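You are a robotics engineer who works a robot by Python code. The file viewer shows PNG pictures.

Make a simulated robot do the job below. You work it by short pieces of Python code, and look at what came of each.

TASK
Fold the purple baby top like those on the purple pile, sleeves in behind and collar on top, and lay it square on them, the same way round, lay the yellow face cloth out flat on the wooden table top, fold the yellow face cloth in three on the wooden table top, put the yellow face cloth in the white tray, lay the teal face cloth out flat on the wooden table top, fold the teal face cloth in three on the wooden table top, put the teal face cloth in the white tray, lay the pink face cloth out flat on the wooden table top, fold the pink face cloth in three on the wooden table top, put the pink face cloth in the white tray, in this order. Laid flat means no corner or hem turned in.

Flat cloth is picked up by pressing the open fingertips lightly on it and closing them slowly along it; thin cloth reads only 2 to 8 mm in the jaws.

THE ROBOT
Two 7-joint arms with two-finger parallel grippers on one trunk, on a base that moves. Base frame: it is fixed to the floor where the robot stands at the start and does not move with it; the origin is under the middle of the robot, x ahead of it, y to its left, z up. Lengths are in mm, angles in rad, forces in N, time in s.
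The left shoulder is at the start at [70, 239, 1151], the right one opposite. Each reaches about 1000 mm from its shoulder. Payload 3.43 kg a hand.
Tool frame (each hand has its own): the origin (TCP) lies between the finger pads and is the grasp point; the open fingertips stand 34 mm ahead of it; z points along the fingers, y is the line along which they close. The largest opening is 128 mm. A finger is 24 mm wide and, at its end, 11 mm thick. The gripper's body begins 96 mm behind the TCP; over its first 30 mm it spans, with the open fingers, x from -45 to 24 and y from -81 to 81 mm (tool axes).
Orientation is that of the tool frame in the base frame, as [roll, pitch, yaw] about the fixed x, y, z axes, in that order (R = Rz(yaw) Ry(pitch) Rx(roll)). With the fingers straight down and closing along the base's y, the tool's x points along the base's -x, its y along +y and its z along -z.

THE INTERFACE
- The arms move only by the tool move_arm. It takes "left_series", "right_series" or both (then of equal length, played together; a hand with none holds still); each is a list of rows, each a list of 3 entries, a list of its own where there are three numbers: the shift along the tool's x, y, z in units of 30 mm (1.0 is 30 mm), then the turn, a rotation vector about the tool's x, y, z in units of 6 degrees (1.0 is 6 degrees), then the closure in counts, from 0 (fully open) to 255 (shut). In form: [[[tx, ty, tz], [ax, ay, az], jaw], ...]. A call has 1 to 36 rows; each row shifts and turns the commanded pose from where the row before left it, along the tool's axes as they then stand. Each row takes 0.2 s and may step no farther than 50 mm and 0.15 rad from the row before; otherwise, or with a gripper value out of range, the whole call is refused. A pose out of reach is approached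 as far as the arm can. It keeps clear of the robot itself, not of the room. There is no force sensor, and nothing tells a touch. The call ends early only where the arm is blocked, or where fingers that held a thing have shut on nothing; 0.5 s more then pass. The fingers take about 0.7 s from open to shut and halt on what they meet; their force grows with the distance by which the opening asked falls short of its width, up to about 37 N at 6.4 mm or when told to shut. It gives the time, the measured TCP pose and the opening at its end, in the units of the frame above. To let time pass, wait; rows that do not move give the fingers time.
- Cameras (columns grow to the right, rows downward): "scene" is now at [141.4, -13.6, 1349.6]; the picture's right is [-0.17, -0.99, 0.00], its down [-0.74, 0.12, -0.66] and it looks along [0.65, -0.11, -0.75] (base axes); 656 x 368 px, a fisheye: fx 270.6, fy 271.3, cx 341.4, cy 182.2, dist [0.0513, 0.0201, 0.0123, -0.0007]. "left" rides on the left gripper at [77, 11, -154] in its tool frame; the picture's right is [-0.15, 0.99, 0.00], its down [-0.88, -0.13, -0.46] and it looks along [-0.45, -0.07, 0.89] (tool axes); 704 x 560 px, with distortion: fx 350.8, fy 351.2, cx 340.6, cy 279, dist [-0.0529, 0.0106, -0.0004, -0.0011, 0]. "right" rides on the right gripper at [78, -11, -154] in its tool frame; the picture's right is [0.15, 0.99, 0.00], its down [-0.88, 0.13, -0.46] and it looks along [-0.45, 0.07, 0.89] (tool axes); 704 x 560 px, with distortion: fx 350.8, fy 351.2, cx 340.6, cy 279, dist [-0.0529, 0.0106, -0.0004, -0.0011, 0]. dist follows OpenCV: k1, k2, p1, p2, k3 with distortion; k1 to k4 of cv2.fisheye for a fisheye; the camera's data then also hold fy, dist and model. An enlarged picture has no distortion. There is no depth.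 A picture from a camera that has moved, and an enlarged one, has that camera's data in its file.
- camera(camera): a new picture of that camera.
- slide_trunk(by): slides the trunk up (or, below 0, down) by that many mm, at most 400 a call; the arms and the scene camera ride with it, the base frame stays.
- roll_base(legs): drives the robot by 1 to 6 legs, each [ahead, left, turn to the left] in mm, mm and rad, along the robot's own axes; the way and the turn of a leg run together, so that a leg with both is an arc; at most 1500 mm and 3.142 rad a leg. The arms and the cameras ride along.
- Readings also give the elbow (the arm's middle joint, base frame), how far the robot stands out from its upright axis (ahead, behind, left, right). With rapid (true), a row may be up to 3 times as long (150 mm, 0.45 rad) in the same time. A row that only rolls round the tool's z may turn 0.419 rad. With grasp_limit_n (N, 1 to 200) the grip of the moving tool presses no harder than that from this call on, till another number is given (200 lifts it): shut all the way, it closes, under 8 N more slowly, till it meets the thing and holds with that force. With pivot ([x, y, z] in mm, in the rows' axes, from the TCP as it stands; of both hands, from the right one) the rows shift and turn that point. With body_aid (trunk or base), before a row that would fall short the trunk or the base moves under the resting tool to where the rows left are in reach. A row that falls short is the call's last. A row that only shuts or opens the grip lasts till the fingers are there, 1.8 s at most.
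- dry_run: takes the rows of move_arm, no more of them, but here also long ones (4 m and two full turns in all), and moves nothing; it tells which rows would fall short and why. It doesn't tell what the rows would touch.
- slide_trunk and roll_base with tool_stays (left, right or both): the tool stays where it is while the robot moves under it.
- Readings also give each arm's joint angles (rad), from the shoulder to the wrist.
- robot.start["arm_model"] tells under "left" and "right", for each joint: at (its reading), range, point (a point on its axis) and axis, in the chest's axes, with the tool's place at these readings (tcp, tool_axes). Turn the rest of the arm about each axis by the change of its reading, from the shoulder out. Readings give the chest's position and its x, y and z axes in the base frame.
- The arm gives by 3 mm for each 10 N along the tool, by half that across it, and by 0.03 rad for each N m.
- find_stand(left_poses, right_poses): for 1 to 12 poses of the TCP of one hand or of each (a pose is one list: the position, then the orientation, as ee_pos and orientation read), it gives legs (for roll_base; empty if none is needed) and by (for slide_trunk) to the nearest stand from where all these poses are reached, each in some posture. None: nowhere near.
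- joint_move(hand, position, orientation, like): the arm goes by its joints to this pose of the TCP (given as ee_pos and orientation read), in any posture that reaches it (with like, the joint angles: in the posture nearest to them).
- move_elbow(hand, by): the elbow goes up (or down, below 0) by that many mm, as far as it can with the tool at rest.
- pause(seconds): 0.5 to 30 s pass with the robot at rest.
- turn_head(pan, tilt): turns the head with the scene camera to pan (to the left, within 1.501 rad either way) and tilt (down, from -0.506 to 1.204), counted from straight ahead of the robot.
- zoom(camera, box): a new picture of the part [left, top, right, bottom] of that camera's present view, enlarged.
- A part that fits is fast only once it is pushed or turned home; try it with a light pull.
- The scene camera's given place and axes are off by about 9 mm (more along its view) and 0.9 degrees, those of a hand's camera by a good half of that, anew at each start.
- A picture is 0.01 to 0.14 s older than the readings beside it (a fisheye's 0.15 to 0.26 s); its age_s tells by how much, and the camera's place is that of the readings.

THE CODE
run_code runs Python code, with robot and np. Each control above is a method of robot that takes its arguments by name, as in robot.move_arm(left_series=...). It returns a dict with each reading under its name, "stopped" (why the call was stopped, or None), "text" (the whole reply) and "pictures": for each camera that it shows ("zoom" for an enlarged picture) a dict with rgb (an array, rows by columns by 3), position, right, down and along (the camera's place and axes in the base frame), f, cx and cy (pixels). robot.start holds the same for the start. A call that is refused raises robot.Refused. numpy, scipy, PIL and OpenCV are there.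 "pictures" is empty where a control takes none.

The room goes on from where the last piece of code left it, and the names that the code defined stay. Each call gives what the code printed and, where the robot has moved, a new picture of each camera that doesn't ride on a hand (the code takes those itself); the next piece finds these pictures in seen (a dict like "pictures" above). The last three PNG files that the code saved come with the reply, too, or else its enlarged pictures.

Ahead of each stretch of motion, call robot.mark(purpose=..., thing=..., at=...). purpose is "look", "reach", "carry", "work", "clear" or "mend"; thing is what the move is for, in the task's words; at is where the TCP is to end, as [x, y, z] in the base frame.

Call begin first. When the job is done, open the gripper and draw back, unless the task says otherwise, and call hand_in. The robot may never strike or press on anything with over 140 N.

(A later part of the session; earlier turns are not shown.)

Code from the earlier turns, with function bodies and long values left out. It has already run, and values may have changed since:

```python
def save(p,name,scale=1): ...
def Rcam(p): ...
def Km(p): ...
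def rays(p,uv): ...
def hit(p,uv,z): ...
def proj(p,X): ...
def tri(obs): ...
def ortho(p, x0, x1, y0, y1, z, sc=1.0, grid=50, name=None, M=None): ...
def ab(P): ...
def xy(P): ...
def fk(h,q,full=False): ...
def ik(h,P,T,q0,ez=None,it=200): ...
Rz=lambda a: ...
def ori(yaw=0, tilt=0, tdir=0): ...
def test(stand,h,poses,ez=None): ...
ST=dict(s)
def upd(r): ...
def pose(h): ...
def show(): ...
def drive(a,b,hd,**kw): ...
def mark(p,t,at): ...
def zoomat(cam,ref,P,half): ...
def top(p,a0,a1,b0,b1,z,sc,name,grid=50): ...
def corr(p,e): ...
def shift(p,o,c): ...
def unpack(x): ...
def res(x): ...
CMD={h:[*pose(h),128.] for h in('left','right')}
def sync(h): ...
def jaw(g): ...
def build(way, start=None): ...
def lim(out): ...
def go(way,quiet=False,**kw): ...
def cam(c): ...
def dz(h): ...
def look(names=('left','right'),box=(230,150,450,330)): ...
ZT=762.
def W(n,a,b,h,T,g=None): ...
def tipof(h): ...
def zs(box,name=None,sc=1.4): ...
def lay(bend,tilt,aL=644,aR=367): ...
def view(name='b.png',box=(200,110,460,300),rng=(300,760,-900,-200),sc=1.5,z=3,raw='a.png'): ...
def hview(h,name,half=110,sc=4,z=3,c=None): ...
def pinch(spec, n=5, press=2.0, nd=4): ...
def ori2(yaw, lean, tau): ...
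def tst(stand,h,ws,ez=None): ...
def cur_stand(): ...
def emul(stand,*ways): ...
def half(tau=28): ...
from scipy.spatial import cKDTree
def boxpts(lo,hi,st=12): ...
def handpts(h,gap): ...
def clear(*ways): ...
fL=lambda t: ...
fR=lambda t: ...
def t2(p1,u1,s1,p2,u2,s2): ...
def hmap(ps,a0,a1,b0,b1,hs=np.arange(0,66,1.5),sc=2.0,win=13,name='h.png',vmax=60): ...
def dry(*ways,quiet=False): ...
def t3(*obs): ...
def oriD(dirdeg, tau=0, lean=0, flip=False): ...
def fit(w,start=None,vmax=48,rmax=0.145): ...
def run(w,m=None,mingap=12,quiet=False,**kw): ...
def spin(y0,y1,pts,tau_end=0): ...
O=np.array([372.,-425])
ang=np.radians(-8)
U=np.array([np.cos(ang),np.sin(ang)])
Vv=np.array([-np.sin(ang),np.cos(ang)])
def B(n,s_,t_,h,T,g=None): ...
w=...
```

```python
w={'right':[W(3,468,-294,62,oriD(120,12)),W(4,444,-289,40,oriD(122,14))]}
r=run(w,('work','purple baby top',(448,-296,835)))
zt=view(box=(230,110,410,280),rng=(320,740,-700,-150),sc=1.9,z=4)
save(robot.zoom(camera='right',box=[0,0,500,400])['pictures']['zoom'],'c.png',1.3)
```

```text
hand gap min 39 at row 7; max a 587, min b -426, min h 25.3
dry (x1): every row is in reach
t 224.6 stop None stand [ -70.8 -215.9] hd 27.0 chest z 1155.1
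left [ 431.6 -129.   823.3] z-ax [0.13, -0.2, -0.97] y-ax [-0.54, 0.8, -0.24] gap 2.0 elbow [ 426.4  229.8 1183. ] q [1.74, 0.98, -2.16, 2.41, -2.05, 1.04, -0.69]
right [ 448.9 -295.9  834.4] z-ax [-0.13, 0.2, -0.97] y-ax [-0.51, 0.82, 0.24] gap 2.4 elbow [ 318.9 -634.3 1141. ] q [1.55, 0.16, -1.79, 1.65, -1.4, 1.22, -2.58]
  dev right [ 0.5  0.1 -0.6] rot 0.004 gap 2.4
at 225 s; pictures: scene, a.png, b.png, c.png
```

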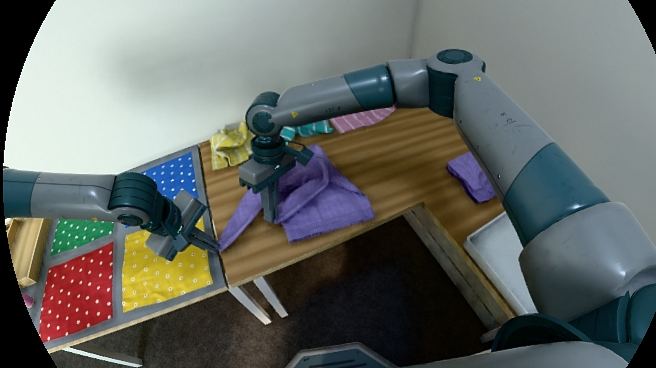

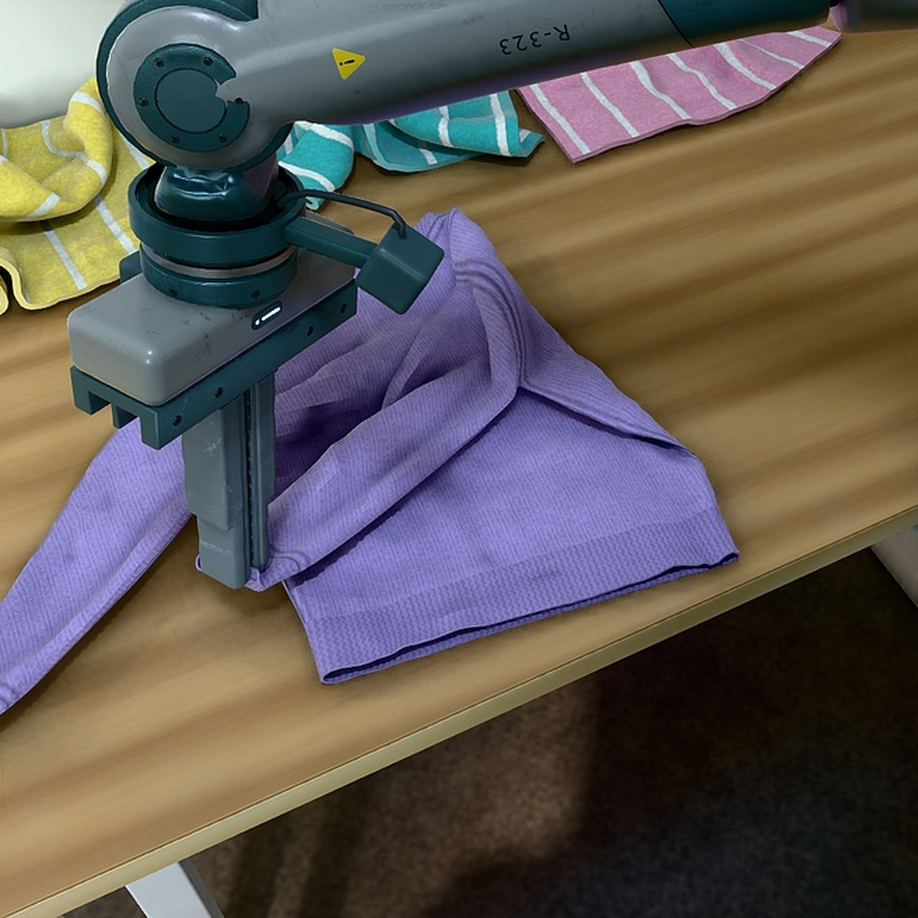

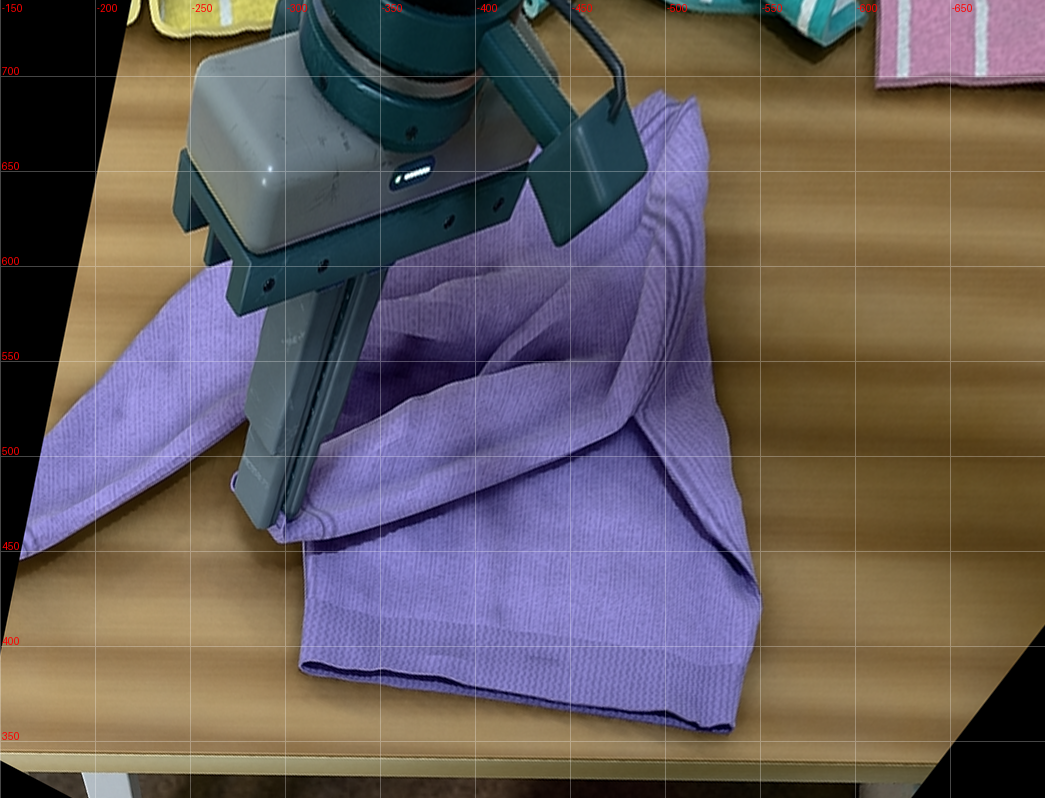

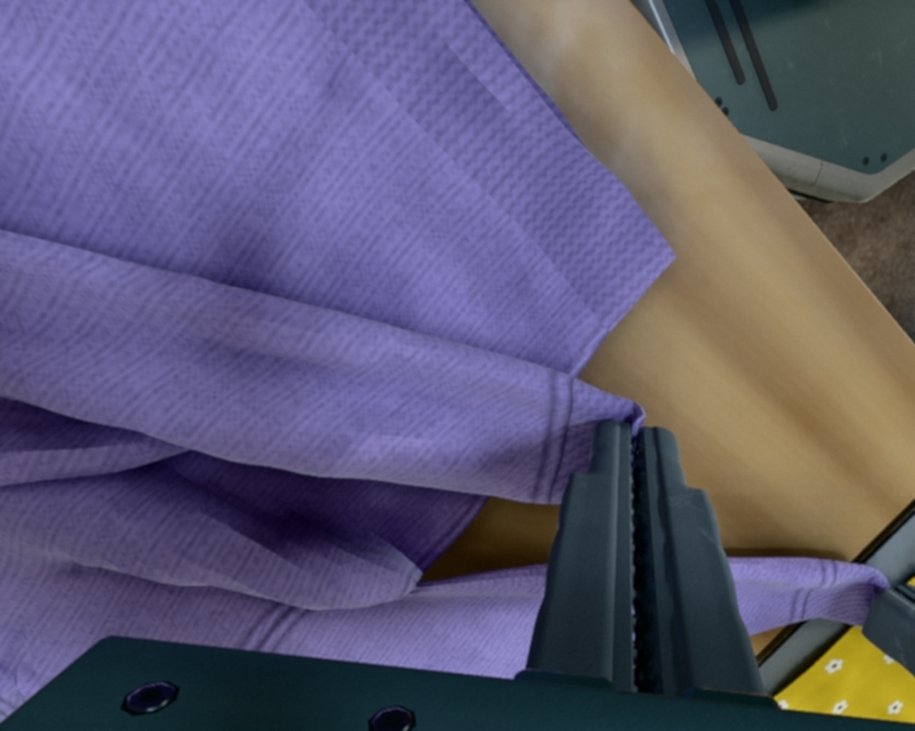

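```python
zs((262,150,352,240),'a.png',1.5)
save(cam('left'),'b.png',1.4)
save(cam('right'),'c.png',1.4)
```

```text
at 225 s; pictures: a.png, b.png, c.png
```

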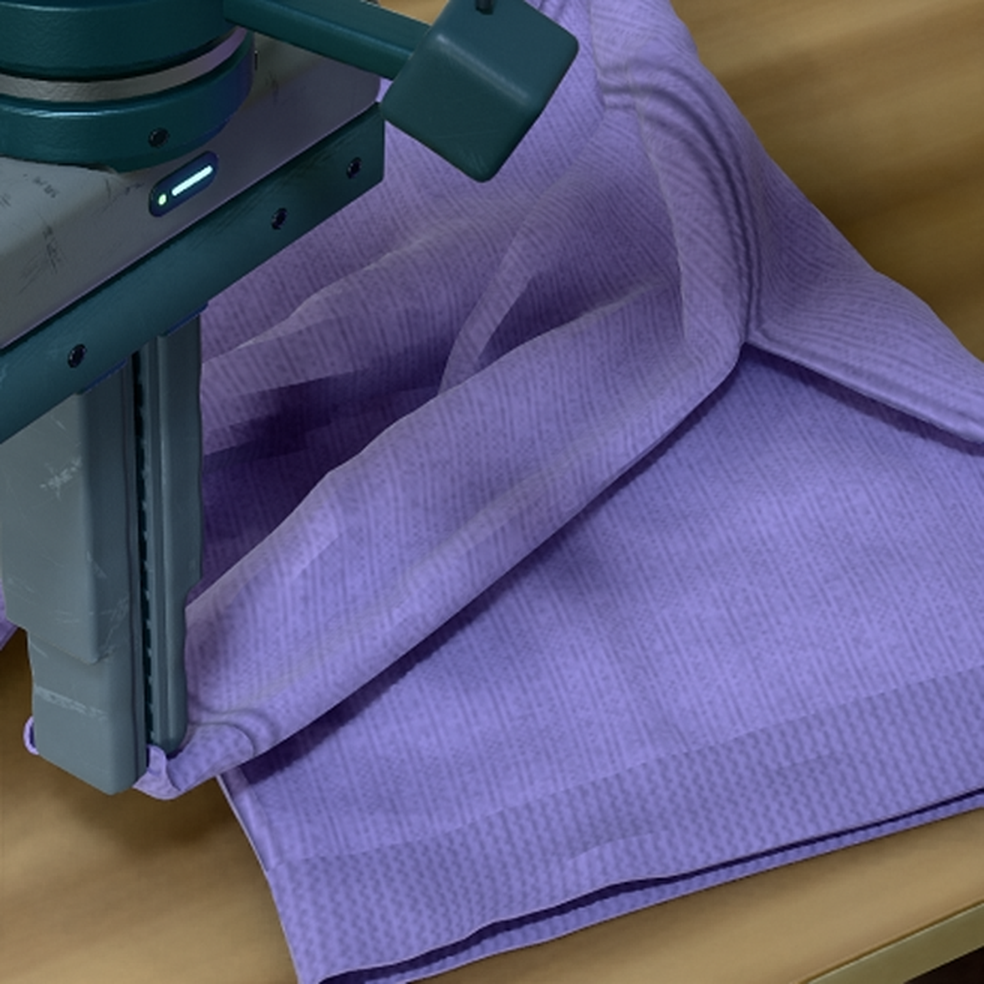

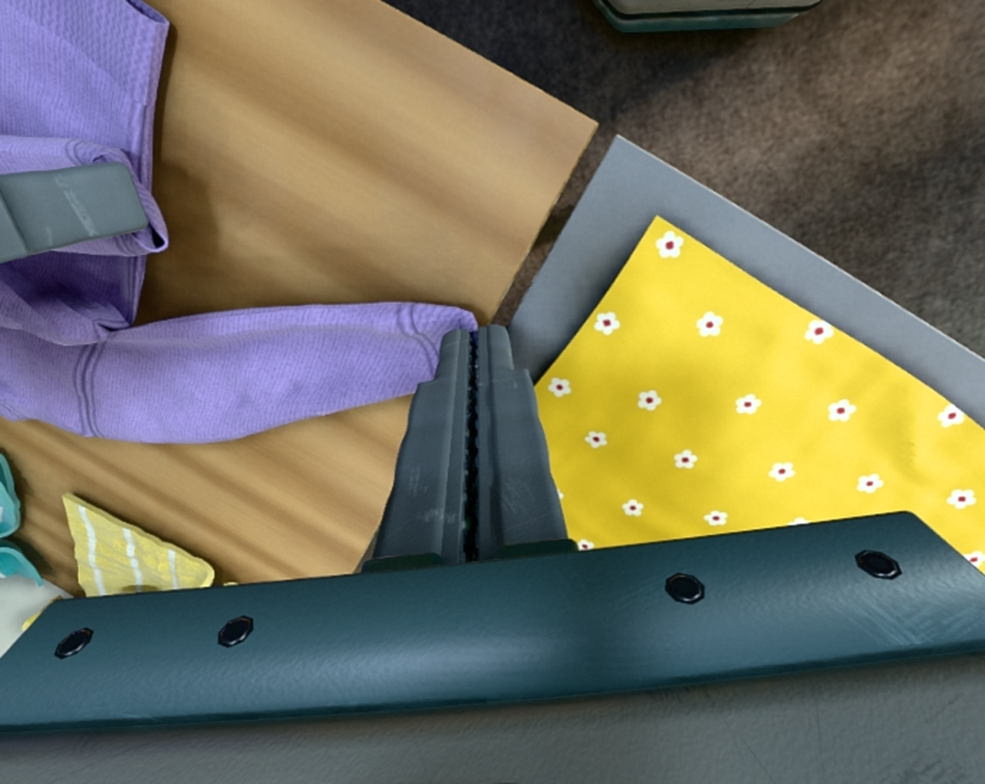

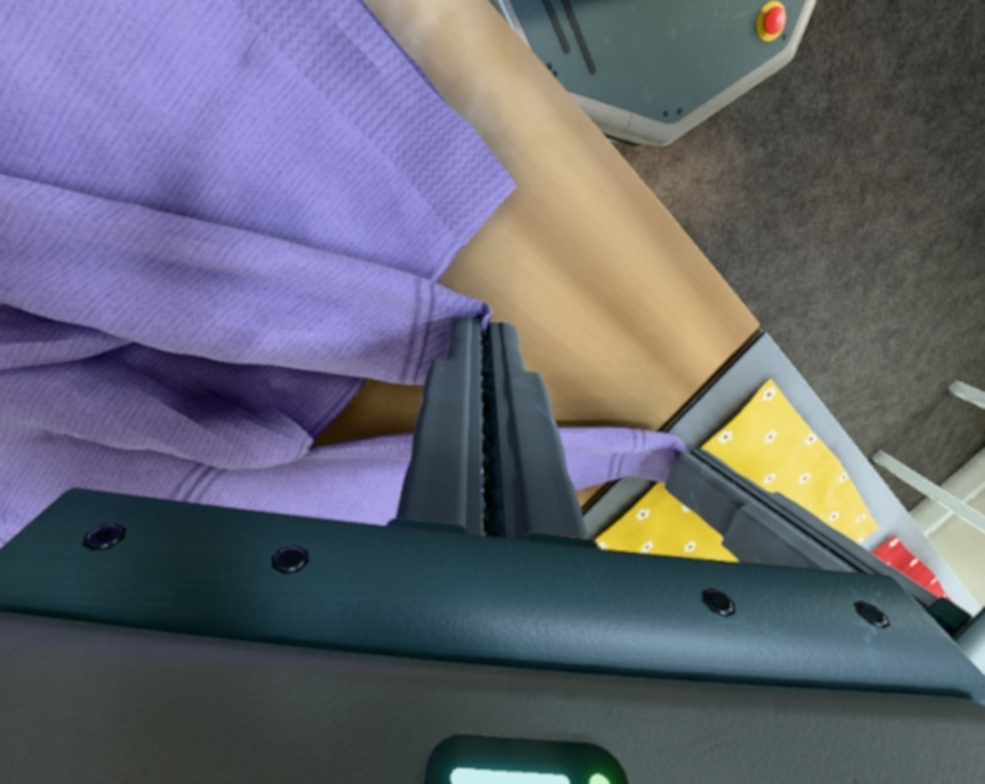

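```python
w={'right':[B(4,50,112,85,oriD(130,8)),B(5,24,62,68,oriD(146,-4)),B(4,17,44,22,oriD(152,-20))]}
r=run(w,('work','purple baby top',(385,-380,816)))
save(robot.zoom(camera='right',box=[0,0,500,400])['pictures']['zoom'],'c.png',1.3)
zt=view(box=(230,110,410,280),rng=(320,740,-700,-150),sc=1.9,z=4)
```

```text
hand gap min 39 at row 0; max a 549, min b -469, min h 18.2
dry (x1): every row is in reach
t 227.8 stop None stand [ -70.8 -215.9] hd 27.0 chest z 1157.1
left [ 431.7 -129.   823.3] z-ax [0.14, -0.2, -0.97] y-ax [-0.54, 0.8, -0.25] gap 2.0 elbow [ 426.4  229.8 1184. ] q [1.74, 0.98, -2.16, 2.41, -2.06, 1.04, -0.69]
right [ 385.  -377.9  815.1] z-ax [0.3, -0.16, -0.94] y-ax [-0.83, 0.44, -0.34] gap 2.4 elbow [ 313.2 -644.2 1185. ] q [1.67, 0.18, -2.04, 2.17, -2.05, 1.36, -2.44]
  dev right [ 0.3  0.4 -0.8] rot 0.004 gap 2.4
at 228 s; pictures: scene, c.png, a.png, b.png
```

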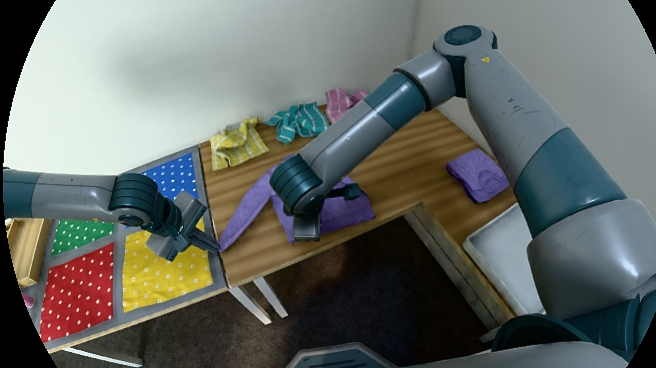

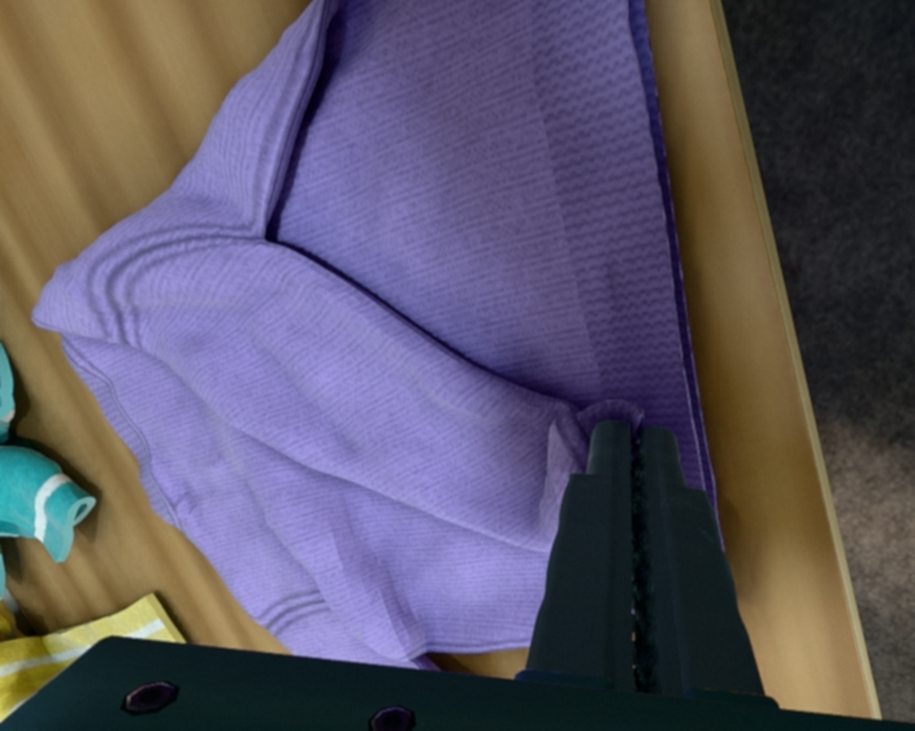

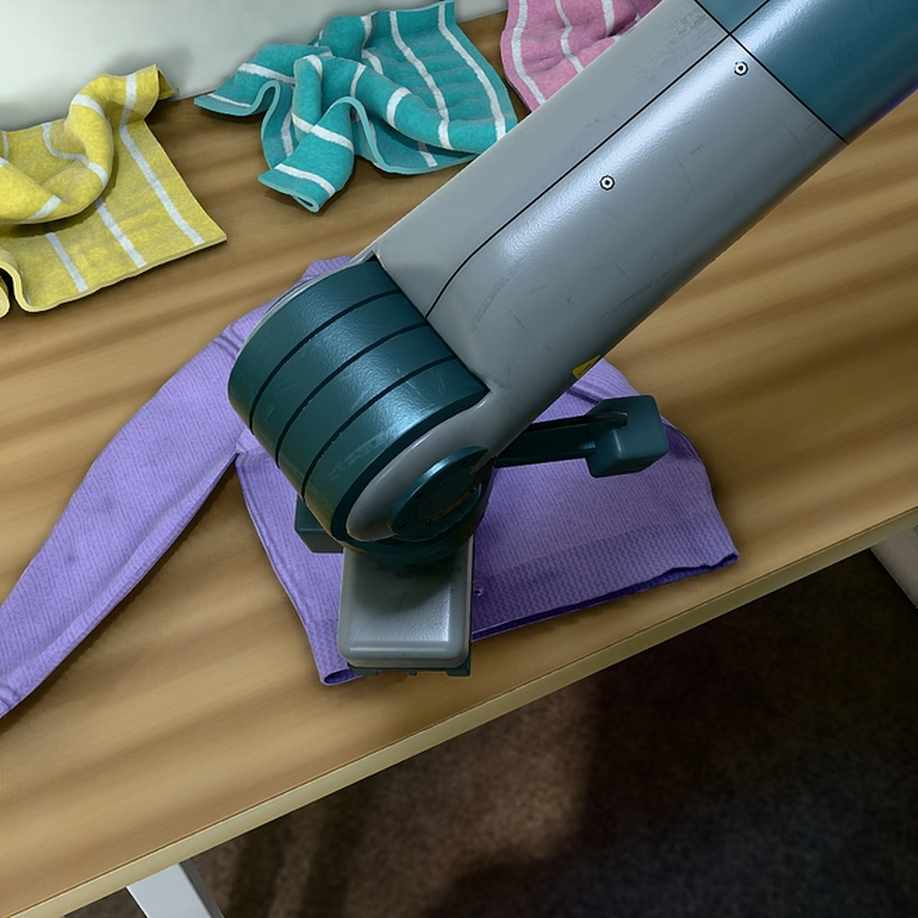

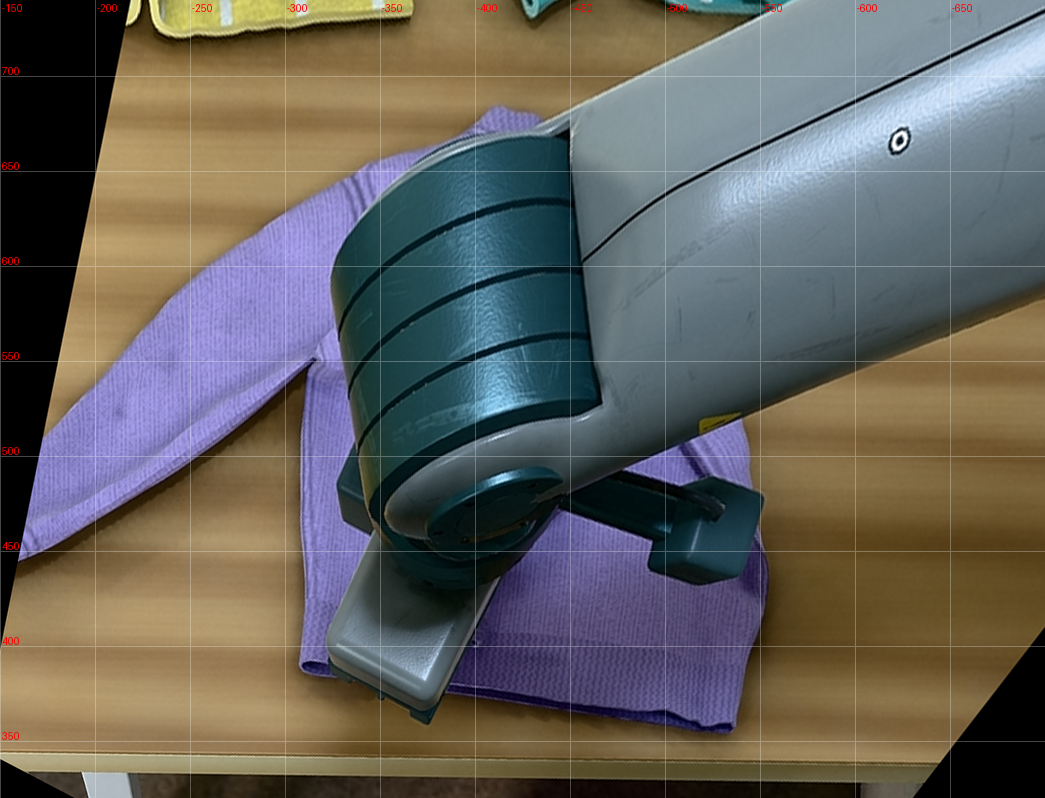

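```python
Te=CMD['right'][1]; Ts=oriD(160,-8)
w={'right':[B(2,14,45,22,Te,14),B(3,-8,55,40,Te,16),B(4,10,92,40,Ts,10),B(4,22,98,1.0,Ts,8),B(6,-2,94,1.0,Ts,8),B(4,-2,80,55,Ts,14),B(10,75,-170,120,oriD(100,0),28)]}
r=run(w,('work','purple baby top',(385,-335,797)))
zt=view(box=(200,110,420,290),rng=(320,740,-700,-130),sc=1.9,z=4)
```

```text
hand gap min 83 at row 11; max a 500, min b -688, min h -1.1
dry (x1): every row is in reach
t 235.7 stop None stand [ -70.8 -215.9] hd 27.0 chest z 1156.0
left [ 431.4 -129.5  823.4] z-ax [0.13, -0.2, -0.97] y-ax [-0.54, 0.8, -0.24] gap 2.0 elbow [ 427.1  230.5 1183. ] q [1.74, 0.98, -2.16, 2.41, -2.05, 1.04, -0.69]
right [ 422.8 -604.   915.3] z-ax [-0.0, 0.0, -1.0] y-ax [-0.17, 0.99, 0.0] gap 29.3 elbow [ 165.5 -813.2 1230. ] q [1.82, 0.7, -1.93, 1.86, -1.44, 1.33, -2.52]
  dev right [ 0.2 -0.2 -0.7] rot 0.002 gap 29.3
at 236 s; pictures: scene, a.png, b.png
```

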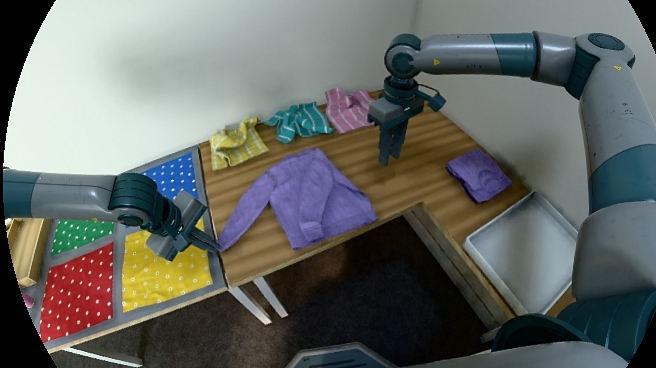

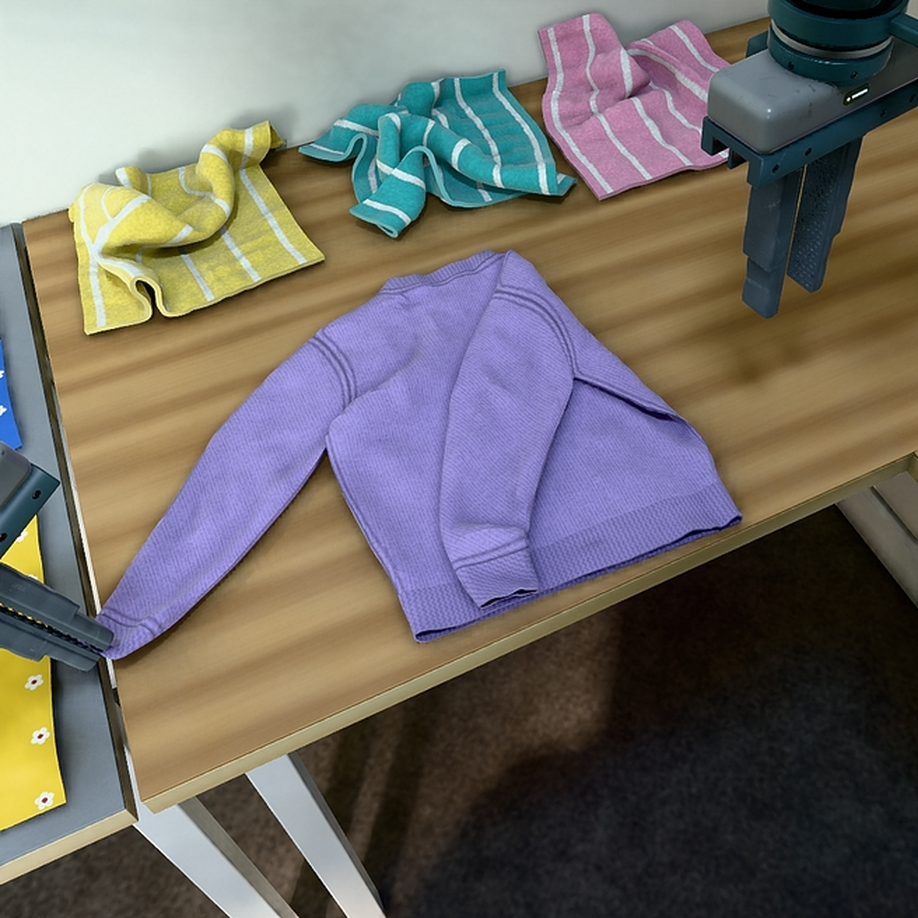

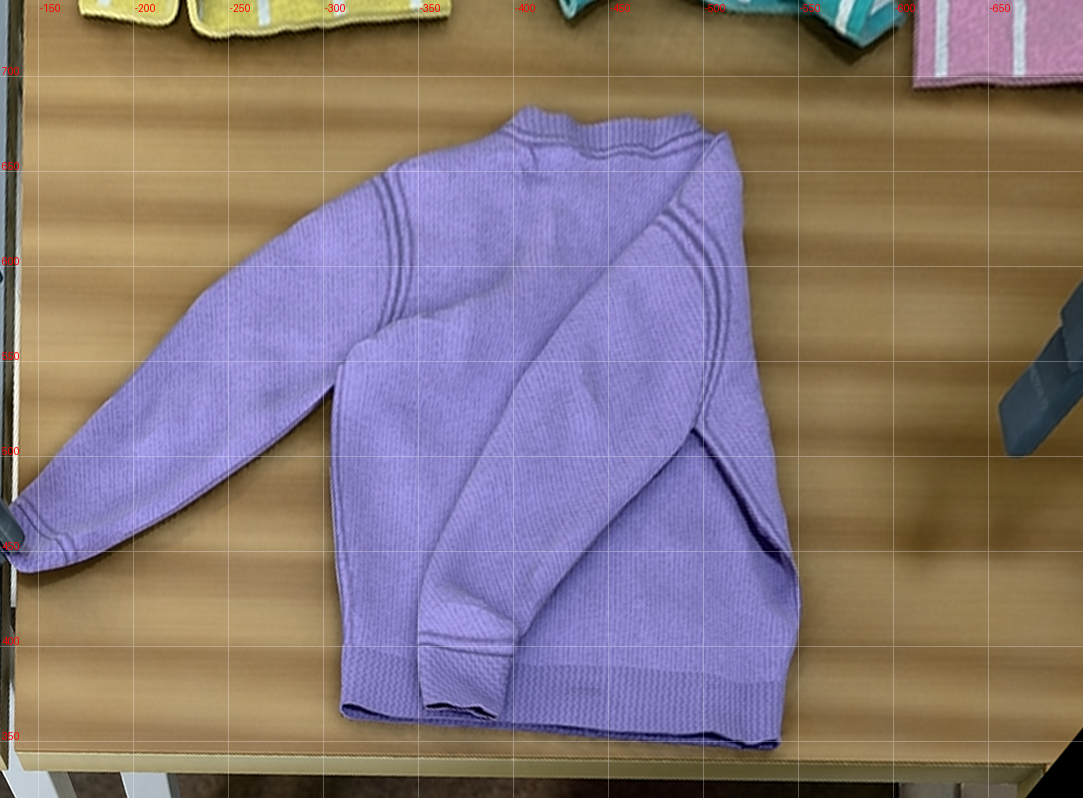

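```python
O=np.array([355.5,-425]); ang=np.radians(-4.3); U=np.array([np.cos(ang),np.sin(ang)]); Vv=np.array([-np.sin(ang),np.cos(ang)])
T0=oriD(86)
w={'right':[B(6,82,-118,45,T0,30),B(4,82,-115,-0.5,T0),B(4,82,-104,-1.2,T0,0),B(1,82,-103.5,-1.2,T0,0)]}
r=run(w,('reach','purple baby top',(430,-534,795)),quiet=True)
if ST['right_finger_gap']>1.5:
    Te=oriD(86,-45)
    w={'right':[B(4,82,-88,32,oriD(86,-18)),B(6,82,-42,22,Te)]}
    r=run(w,('work','purple baby top',(436,-450,808)))
zt=view(box=(240,110,410,280),rng=(320,740,-620,-200),sc=2.2,z=4)
save(robot.zoom(camera='right',box=[150,30,550,350])['pictures']['zoom'],'c.png')
```

```text
hand gap min 262 at row 15; max a 500, min b -688, min h -1.2
dry (x1): every row is in reach
  dev right [ 0.3 -0.5  1.9] rot 0.005 gap 2.9
hand gap min 23 at row 10; max a 504, min b -618, min h -1.2
dry (x1): every row is in reach
t 242.4 stop None stand [ -70.8 -215.9] hd 27.0 chest z 1156.1
left [ 431.6 -128.8  823.4] z-ax [0.14, -0.2, -0.97] y-ax [-0.54, 0.8, -0.25] gap 2.0 elbow [ 426.4  229.8 1184. ] q [1.74, 0.98, -2.16, 2.41, -2.05, 1.04, -0.68]
right [ 435.8 -448.8  807.7] z-ax [-0.05, -0.71, -0.71] y-ax [0.05, 0.7, -0.71] gap 2.6 elbow [ 346.5 -537.4 1177. ] q [1.66, -0.09, -2.2, 1.61, -1.61, 1.7, -1.7]
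  dev right [-0.   0.2 -0.3] rot 0.005 gap 2.6
at 242 s; pictures: scene, a.png, b.png, c.png
```

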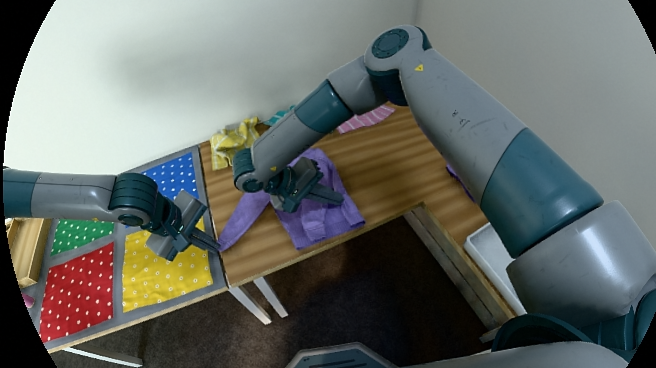

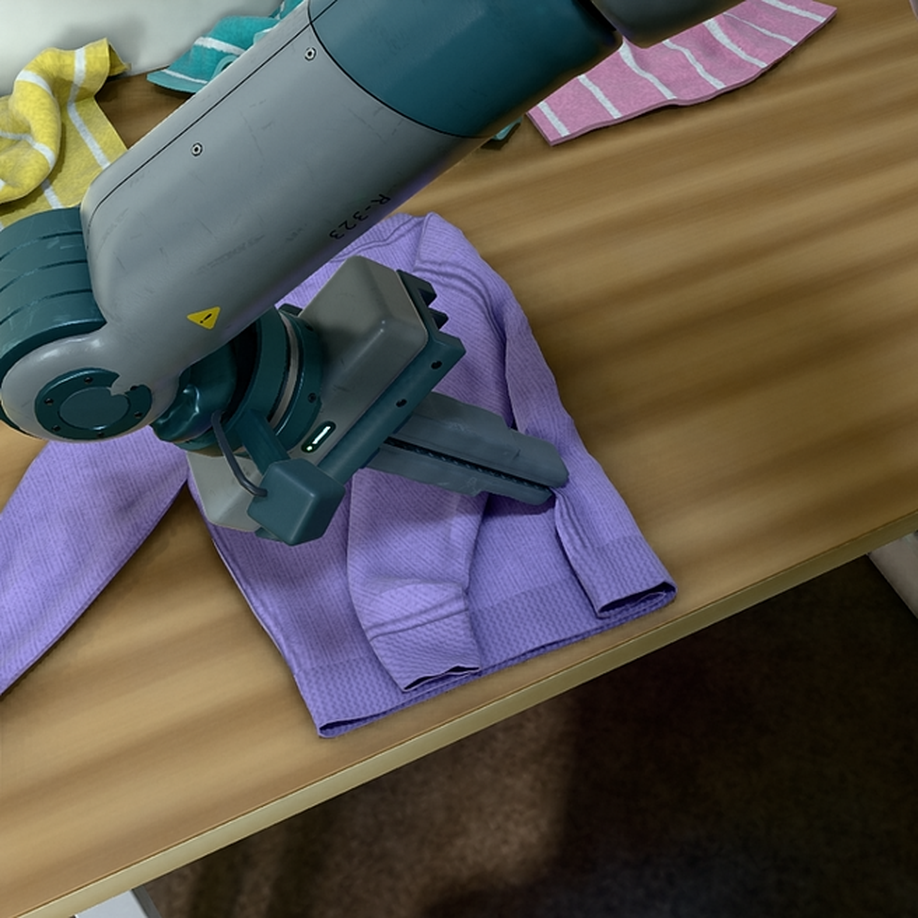

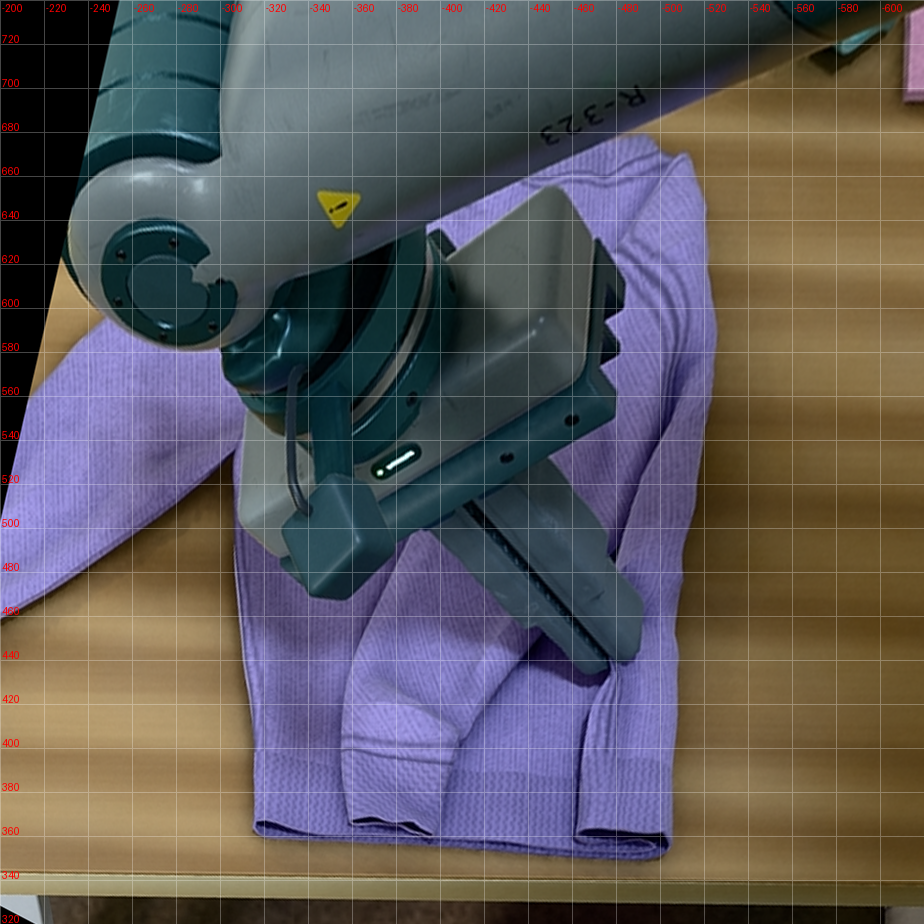

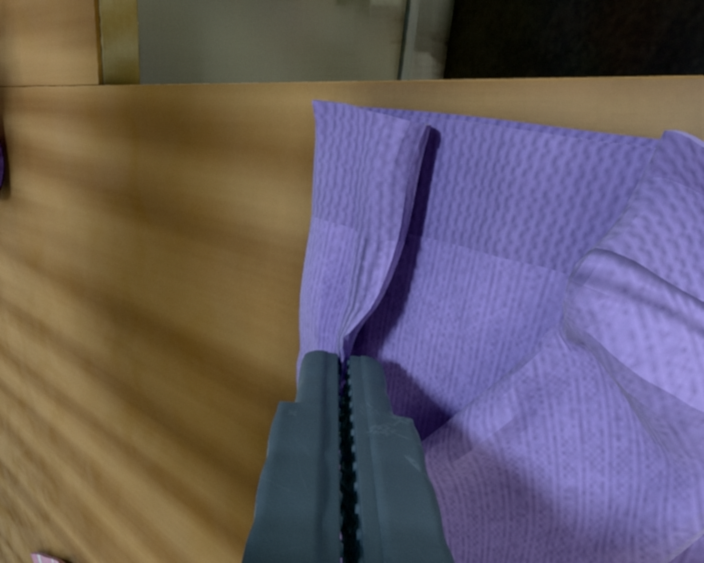

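```python
Tp=oriD(86,-15)
w={'right':[B(2,82,-44,13,Te),B(3,82,-44,15,Te,11),B(3,82,-24,34,Te,14),B(5,84,-58,36,Tp,8),B(4,84,-61,5.5,Tp,8),B(3,100,-61,36,Tp,8),B(3,160,-63,38,Tp,8),B(4,165,-63,6.5,Tp,8),B(4,160,-70,60,Tp,8)]}
r=run(w,('work','purple baby top',(515,-500,802)),quiet=True)
w={'right':[B(12,20,-310,130,oriD(80,15),28)]}
if r: r=run(w,('clear','purple baby top',(352,-744,925)))
zt=view(box=(200,110,420,290),rng=(320,740,-700,-130),sc=1.9,z=4)
```

```text
hand gap min 9 at row 8; max a 575, min b -554, min h 1.6
dry (x1): every row is in reach
  dev right [-0.2  0.  -1.1] rot 0.004 gap 7.9
hand gap min 199 at row 0; max a 570, min b -870, min h 25.3
dry (x1): every row is in reach
t 253.9 stop None stand [ -70.8 -215.9] hd 27.0 chest z 1156.6
left [ 431.3 -130.   823.6] z-ax [0.13, -0.2, -0.97] y-ax [-0.54, 0.8, -0.24] gap 2.0 elbow [ 426.4  229.8 1184. ] q [1.74, 0.98, -2.16, 2.41, -2.05, 1.04, -0.69]
right [ 350.4 -744.3  924.3] z-ax [0.04, 0.26, -0.97] y-ax [0.17, 0.95, 0.26] gap 29.0 elbow [  11.3 -885.3 1194. ] q [1.79, 1.11, -1.87, 1.79, -1.27, 1.32, -2.67]
  dev right [-0.2 -0.  -0.5] rot 0.003 gap 29.0
at 254 s; pictures: scene, a.png, b.png
```

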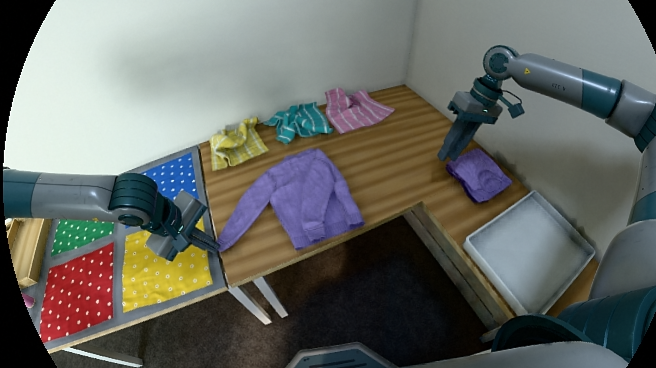

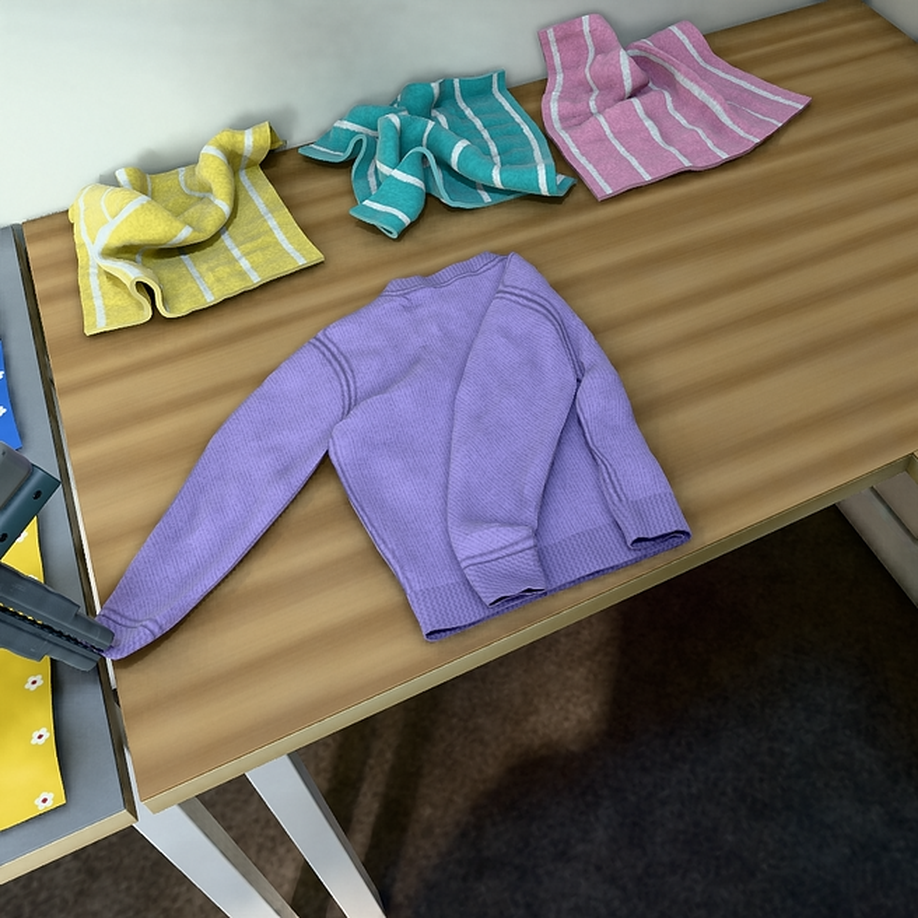

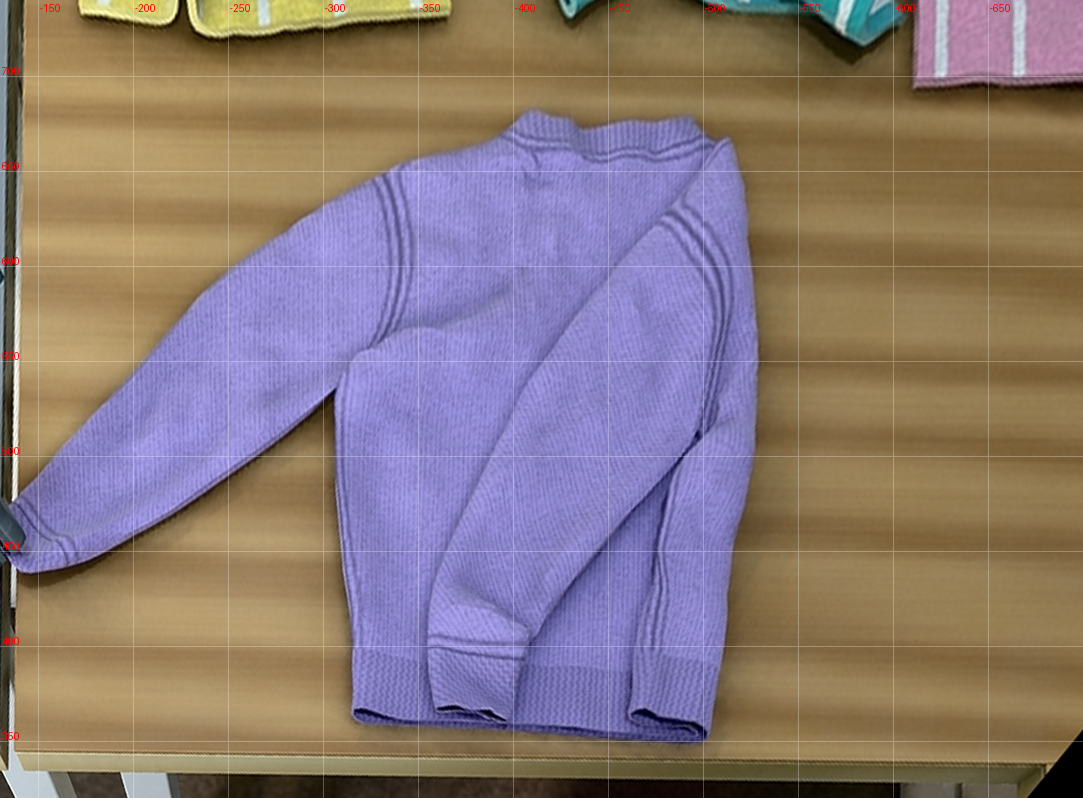

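```python
def clear(*ways):
    st_=dict(CMD); res_=[]; env=[]
    for w_ in ways:
        out,ends,tr=build(w_,st_); n=len(next(iter(out.values())))
        for i in range(n+1):
            Q={}
            for h in('left','right'):
                if h in tr:
                    j=min(i,len(tr[h][0])-1); P,T=tr[h][0][j],tr[h][1][j]; g=st_[h][2] if i==0 else 128*(1-out[h+'_series'][i-1][2]/255)
                else: P,T,g=st_[h]
                Q[h]=handpts(h,g)@T.T+P
            res_.append(cKDTree(Q['left']).query(Q['right'])[0].min())
            A=np.vstack(list(Q.values())); env.append((A[:,0].max(),A[:,1].min(),A[:,2].min()-ZT))
        st_={**st_,**ends}
    env=np.array(env); print('hand gap min %.0f at row %d; max a %.0f, min b %.0f, min h %.1f'%(min(res_),int(np.argmin(res_)),env[:,0].max(),env[:,1].min(),env[:,2].min()))
    return min(res_),env[:,0].max(),env[:,1].min(),env[:,2].min()
def run(w,m=None,mingap=14,quiet=False,amax=885,bmin=-1012,hmin=-4,**kw):
    w=fit(w); c=clear(w)
    if c[0]<mingap or c[1]>amax or c[2]<bmin or c[3]<hmin: print('NOT RUN: clearance'); return None
    if not dry(w): print('NOT RUN'); return None
    if m: mark(*m)
    return go(w,quiet=quiet,**kw)
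O=np.array([354.5,-431]); ang=np.radians(-3.4); U=np.array([np.cos(ang),np.sin(ang)]); Vv=np.array([-np.sin(ang),np.cos(ang)])
w={'left':[B(4,96,275,95,oriD(118,-8)),B(5,108,180,172,oriD(104,0)),B(4,112,78,198,oriD(87,0)),B(4,112,-25,170,oriD(70,-4)),B(4,110,-108,105,oriD(56,-10)),B(4,106,-143,48,oriD(50,-16))]}
r=run(w,('work','purple baby top',(458,-573,842)))
zt=view(box=(240,110,410,280),rng=(320,740,-620,-200),sc=2.2,z=4)
save(robot.zoom(camera='left',box=[200,0,700,400])['pictures']['zoom'],'c.png',1.3)
```

```text
hand gap min 98 at row 23; max a 571, min b -870, min h 25.3
dry (x1): every row is in reach
t 259.4 stop None stand [ -70.8 -215.9] hd 27.0 chest z 1156.2
left [ 457.5 -572.   842.9] z-ax [-0.17, -0.21, -0.96] y-ax [0.62, 0.74, -0.27] gap 2.0 elbow [ 463.9 -188.1 1140. ] q [1.55, -0.03, -1.78, 1.23, -1.33, 1.15, -2.33]
right [ 350.2 -744.9  924.2] z-ax [0.04, 0.26, -0.97] y-ax [0.17, 0.95, 0.26] gap 29.0 elbow [   9.9 -885.3 1194. ] q [1.79, 1.12, -1.87, 1.8, -1.27, 1.32, -2.66]
  dev left [-0.4  0.8  0.2] rot 0.004 gap 2.0
at 259 s; pictures: scene, a.png, b.png, c.png
```

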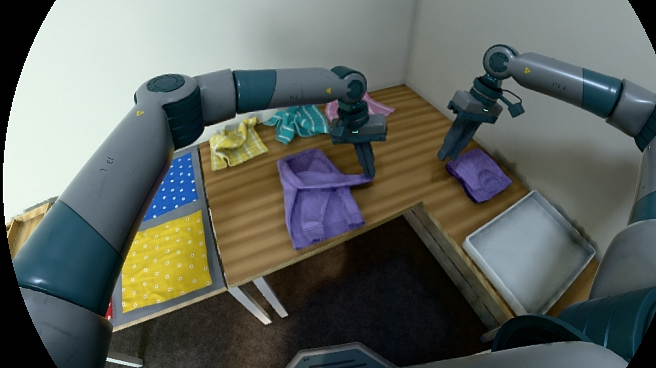

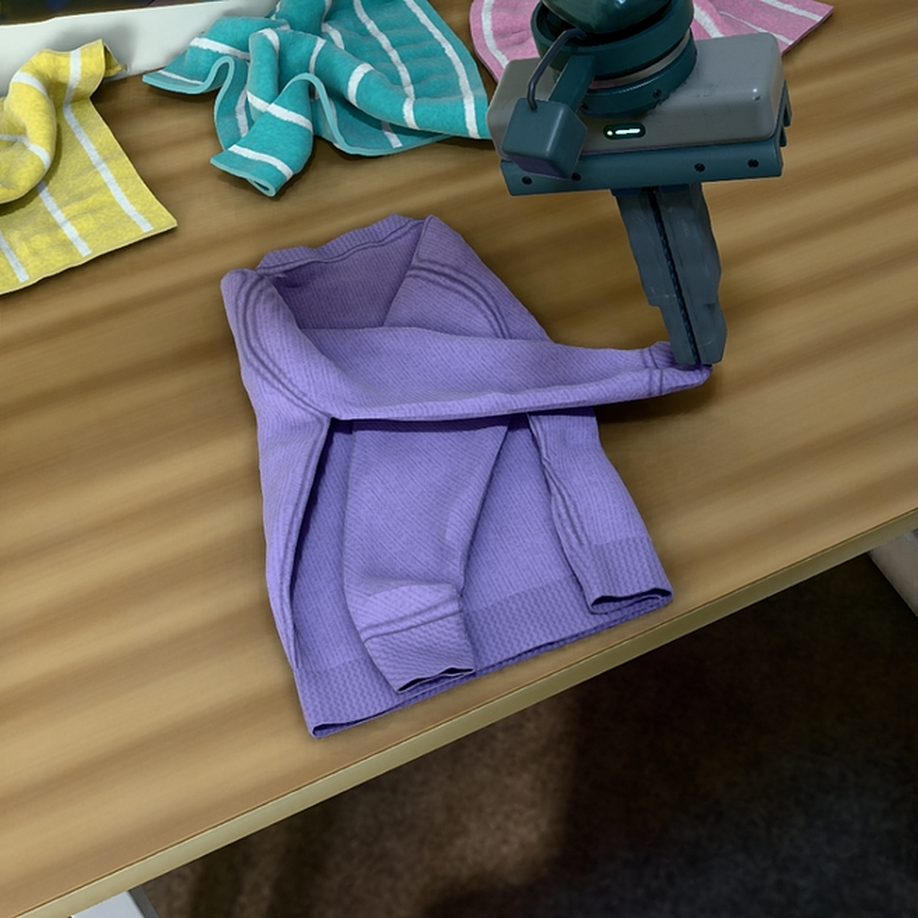

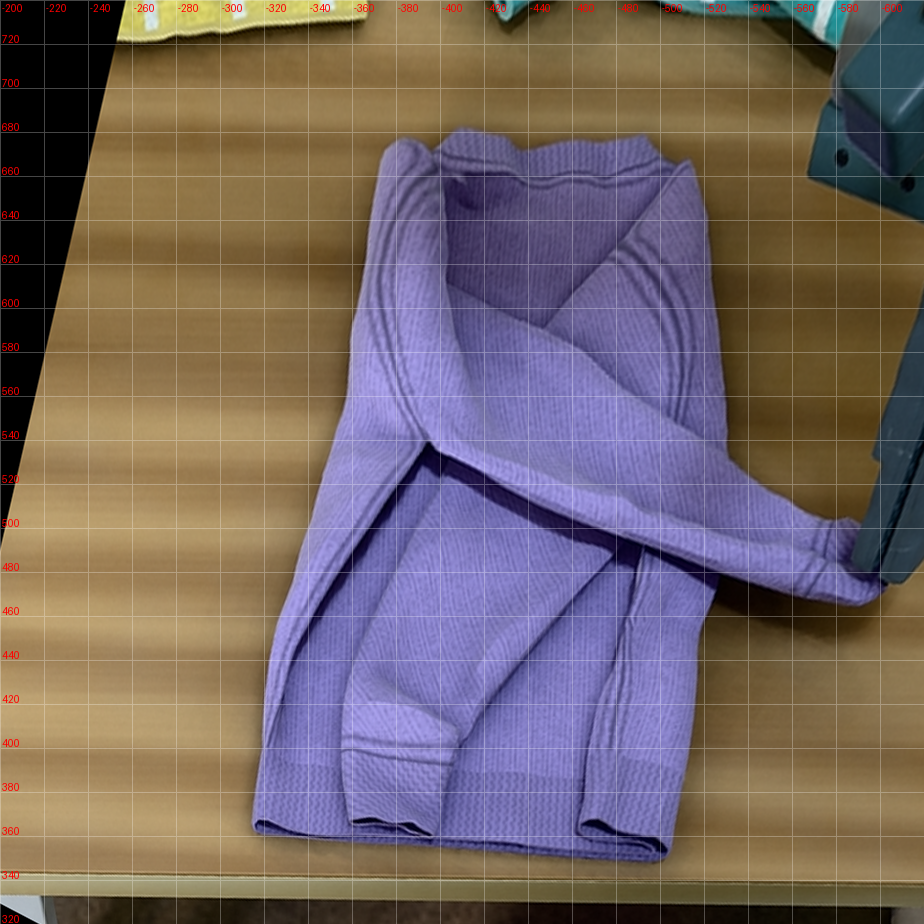

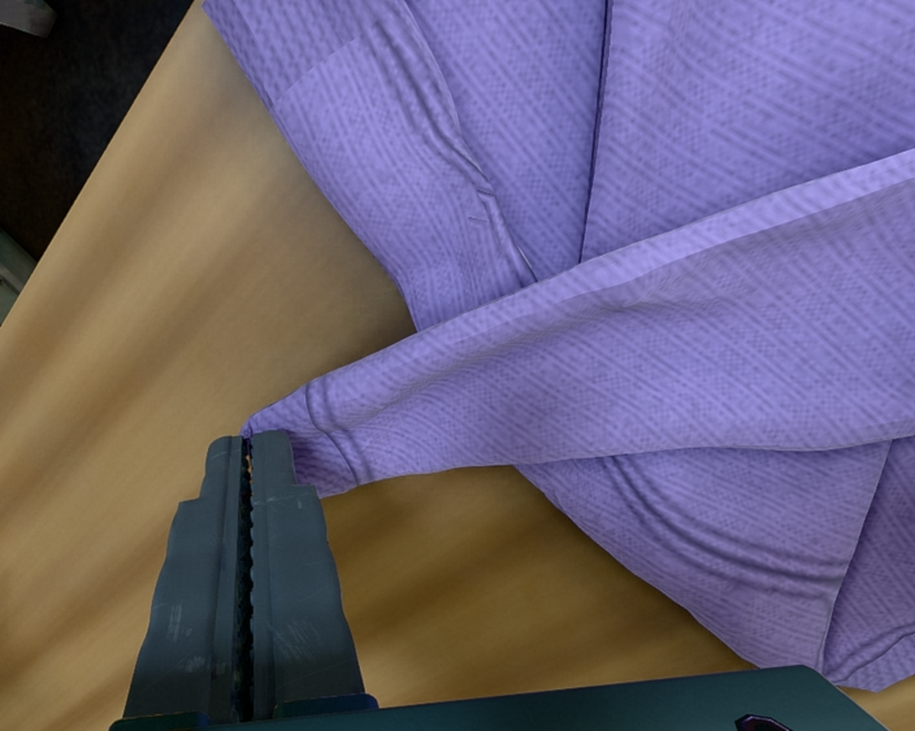

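```python
w={'left':[B(4,60,-108,85,oriD(42,-8)),B(5,26,-48,68,oriD(28,4)),B(4,15,-27,24,oriD(20,20))]}
r=run(w,('work','purple baby top',(360,-462,818)),quiet=True)
Te=CMD['left'][1]; T0=oriD(86)
w={'left':[B(2,13,-27,24,Te,14),B(3,-9,-33,42,Te,18),B(4,0,-5,85,oriD(32,14),24),B(8,82,116,55,T0,30)]}
if r: r=run(w,('reach','purple baby top',(443,-320,850)))
zt=view(box=(240,110,410,280),rng=(320,740,-620,-200),sc=2.2,z=4)
hview('left','c.png',half=130,sc=3.5,c=(450,-400));
```

```text
hand gap min 82 at row 3; max a 571, min b -870, min h 20.2
dry (x1): every row is in reach
  dev left [0.2 0.  0.8] rot 0.004 gap 2.0
hand gap min 150 at row 0; max a 497, min b -870, min h 17.8
dry (x1): every row is in reach
t 267.2 stop None stand [ -70.8 -215.9] hd 27.0 chest z 1155.4
left [ 442.9 -320.   851.6] z-ax [0.0, 0.0, -1.0] y-ax [0.07, 1.0, 0.0] gap 28.8 elbow [ 497.1  -12.  1222. ] q [1.77, 0.38, -2.01, 1.97, -1.54, 1.17, -1.35]
right [ 350.2 -744.9  924.1] z-ax [0.04, 0.26, -0.97] y-ax [0.17, 0.95, 0.26] gap 29.0 elbow [   9.9 -885.3 1194. ] q [1.79, 1.12, -1.87, 1.8, -1.26, 1.32, -2.66]
  dev left [-0.4  0.1  0.6] rot 0.005 gap 28.8
at 267 s; pictures: scene, a.png, b.png, c.png
```

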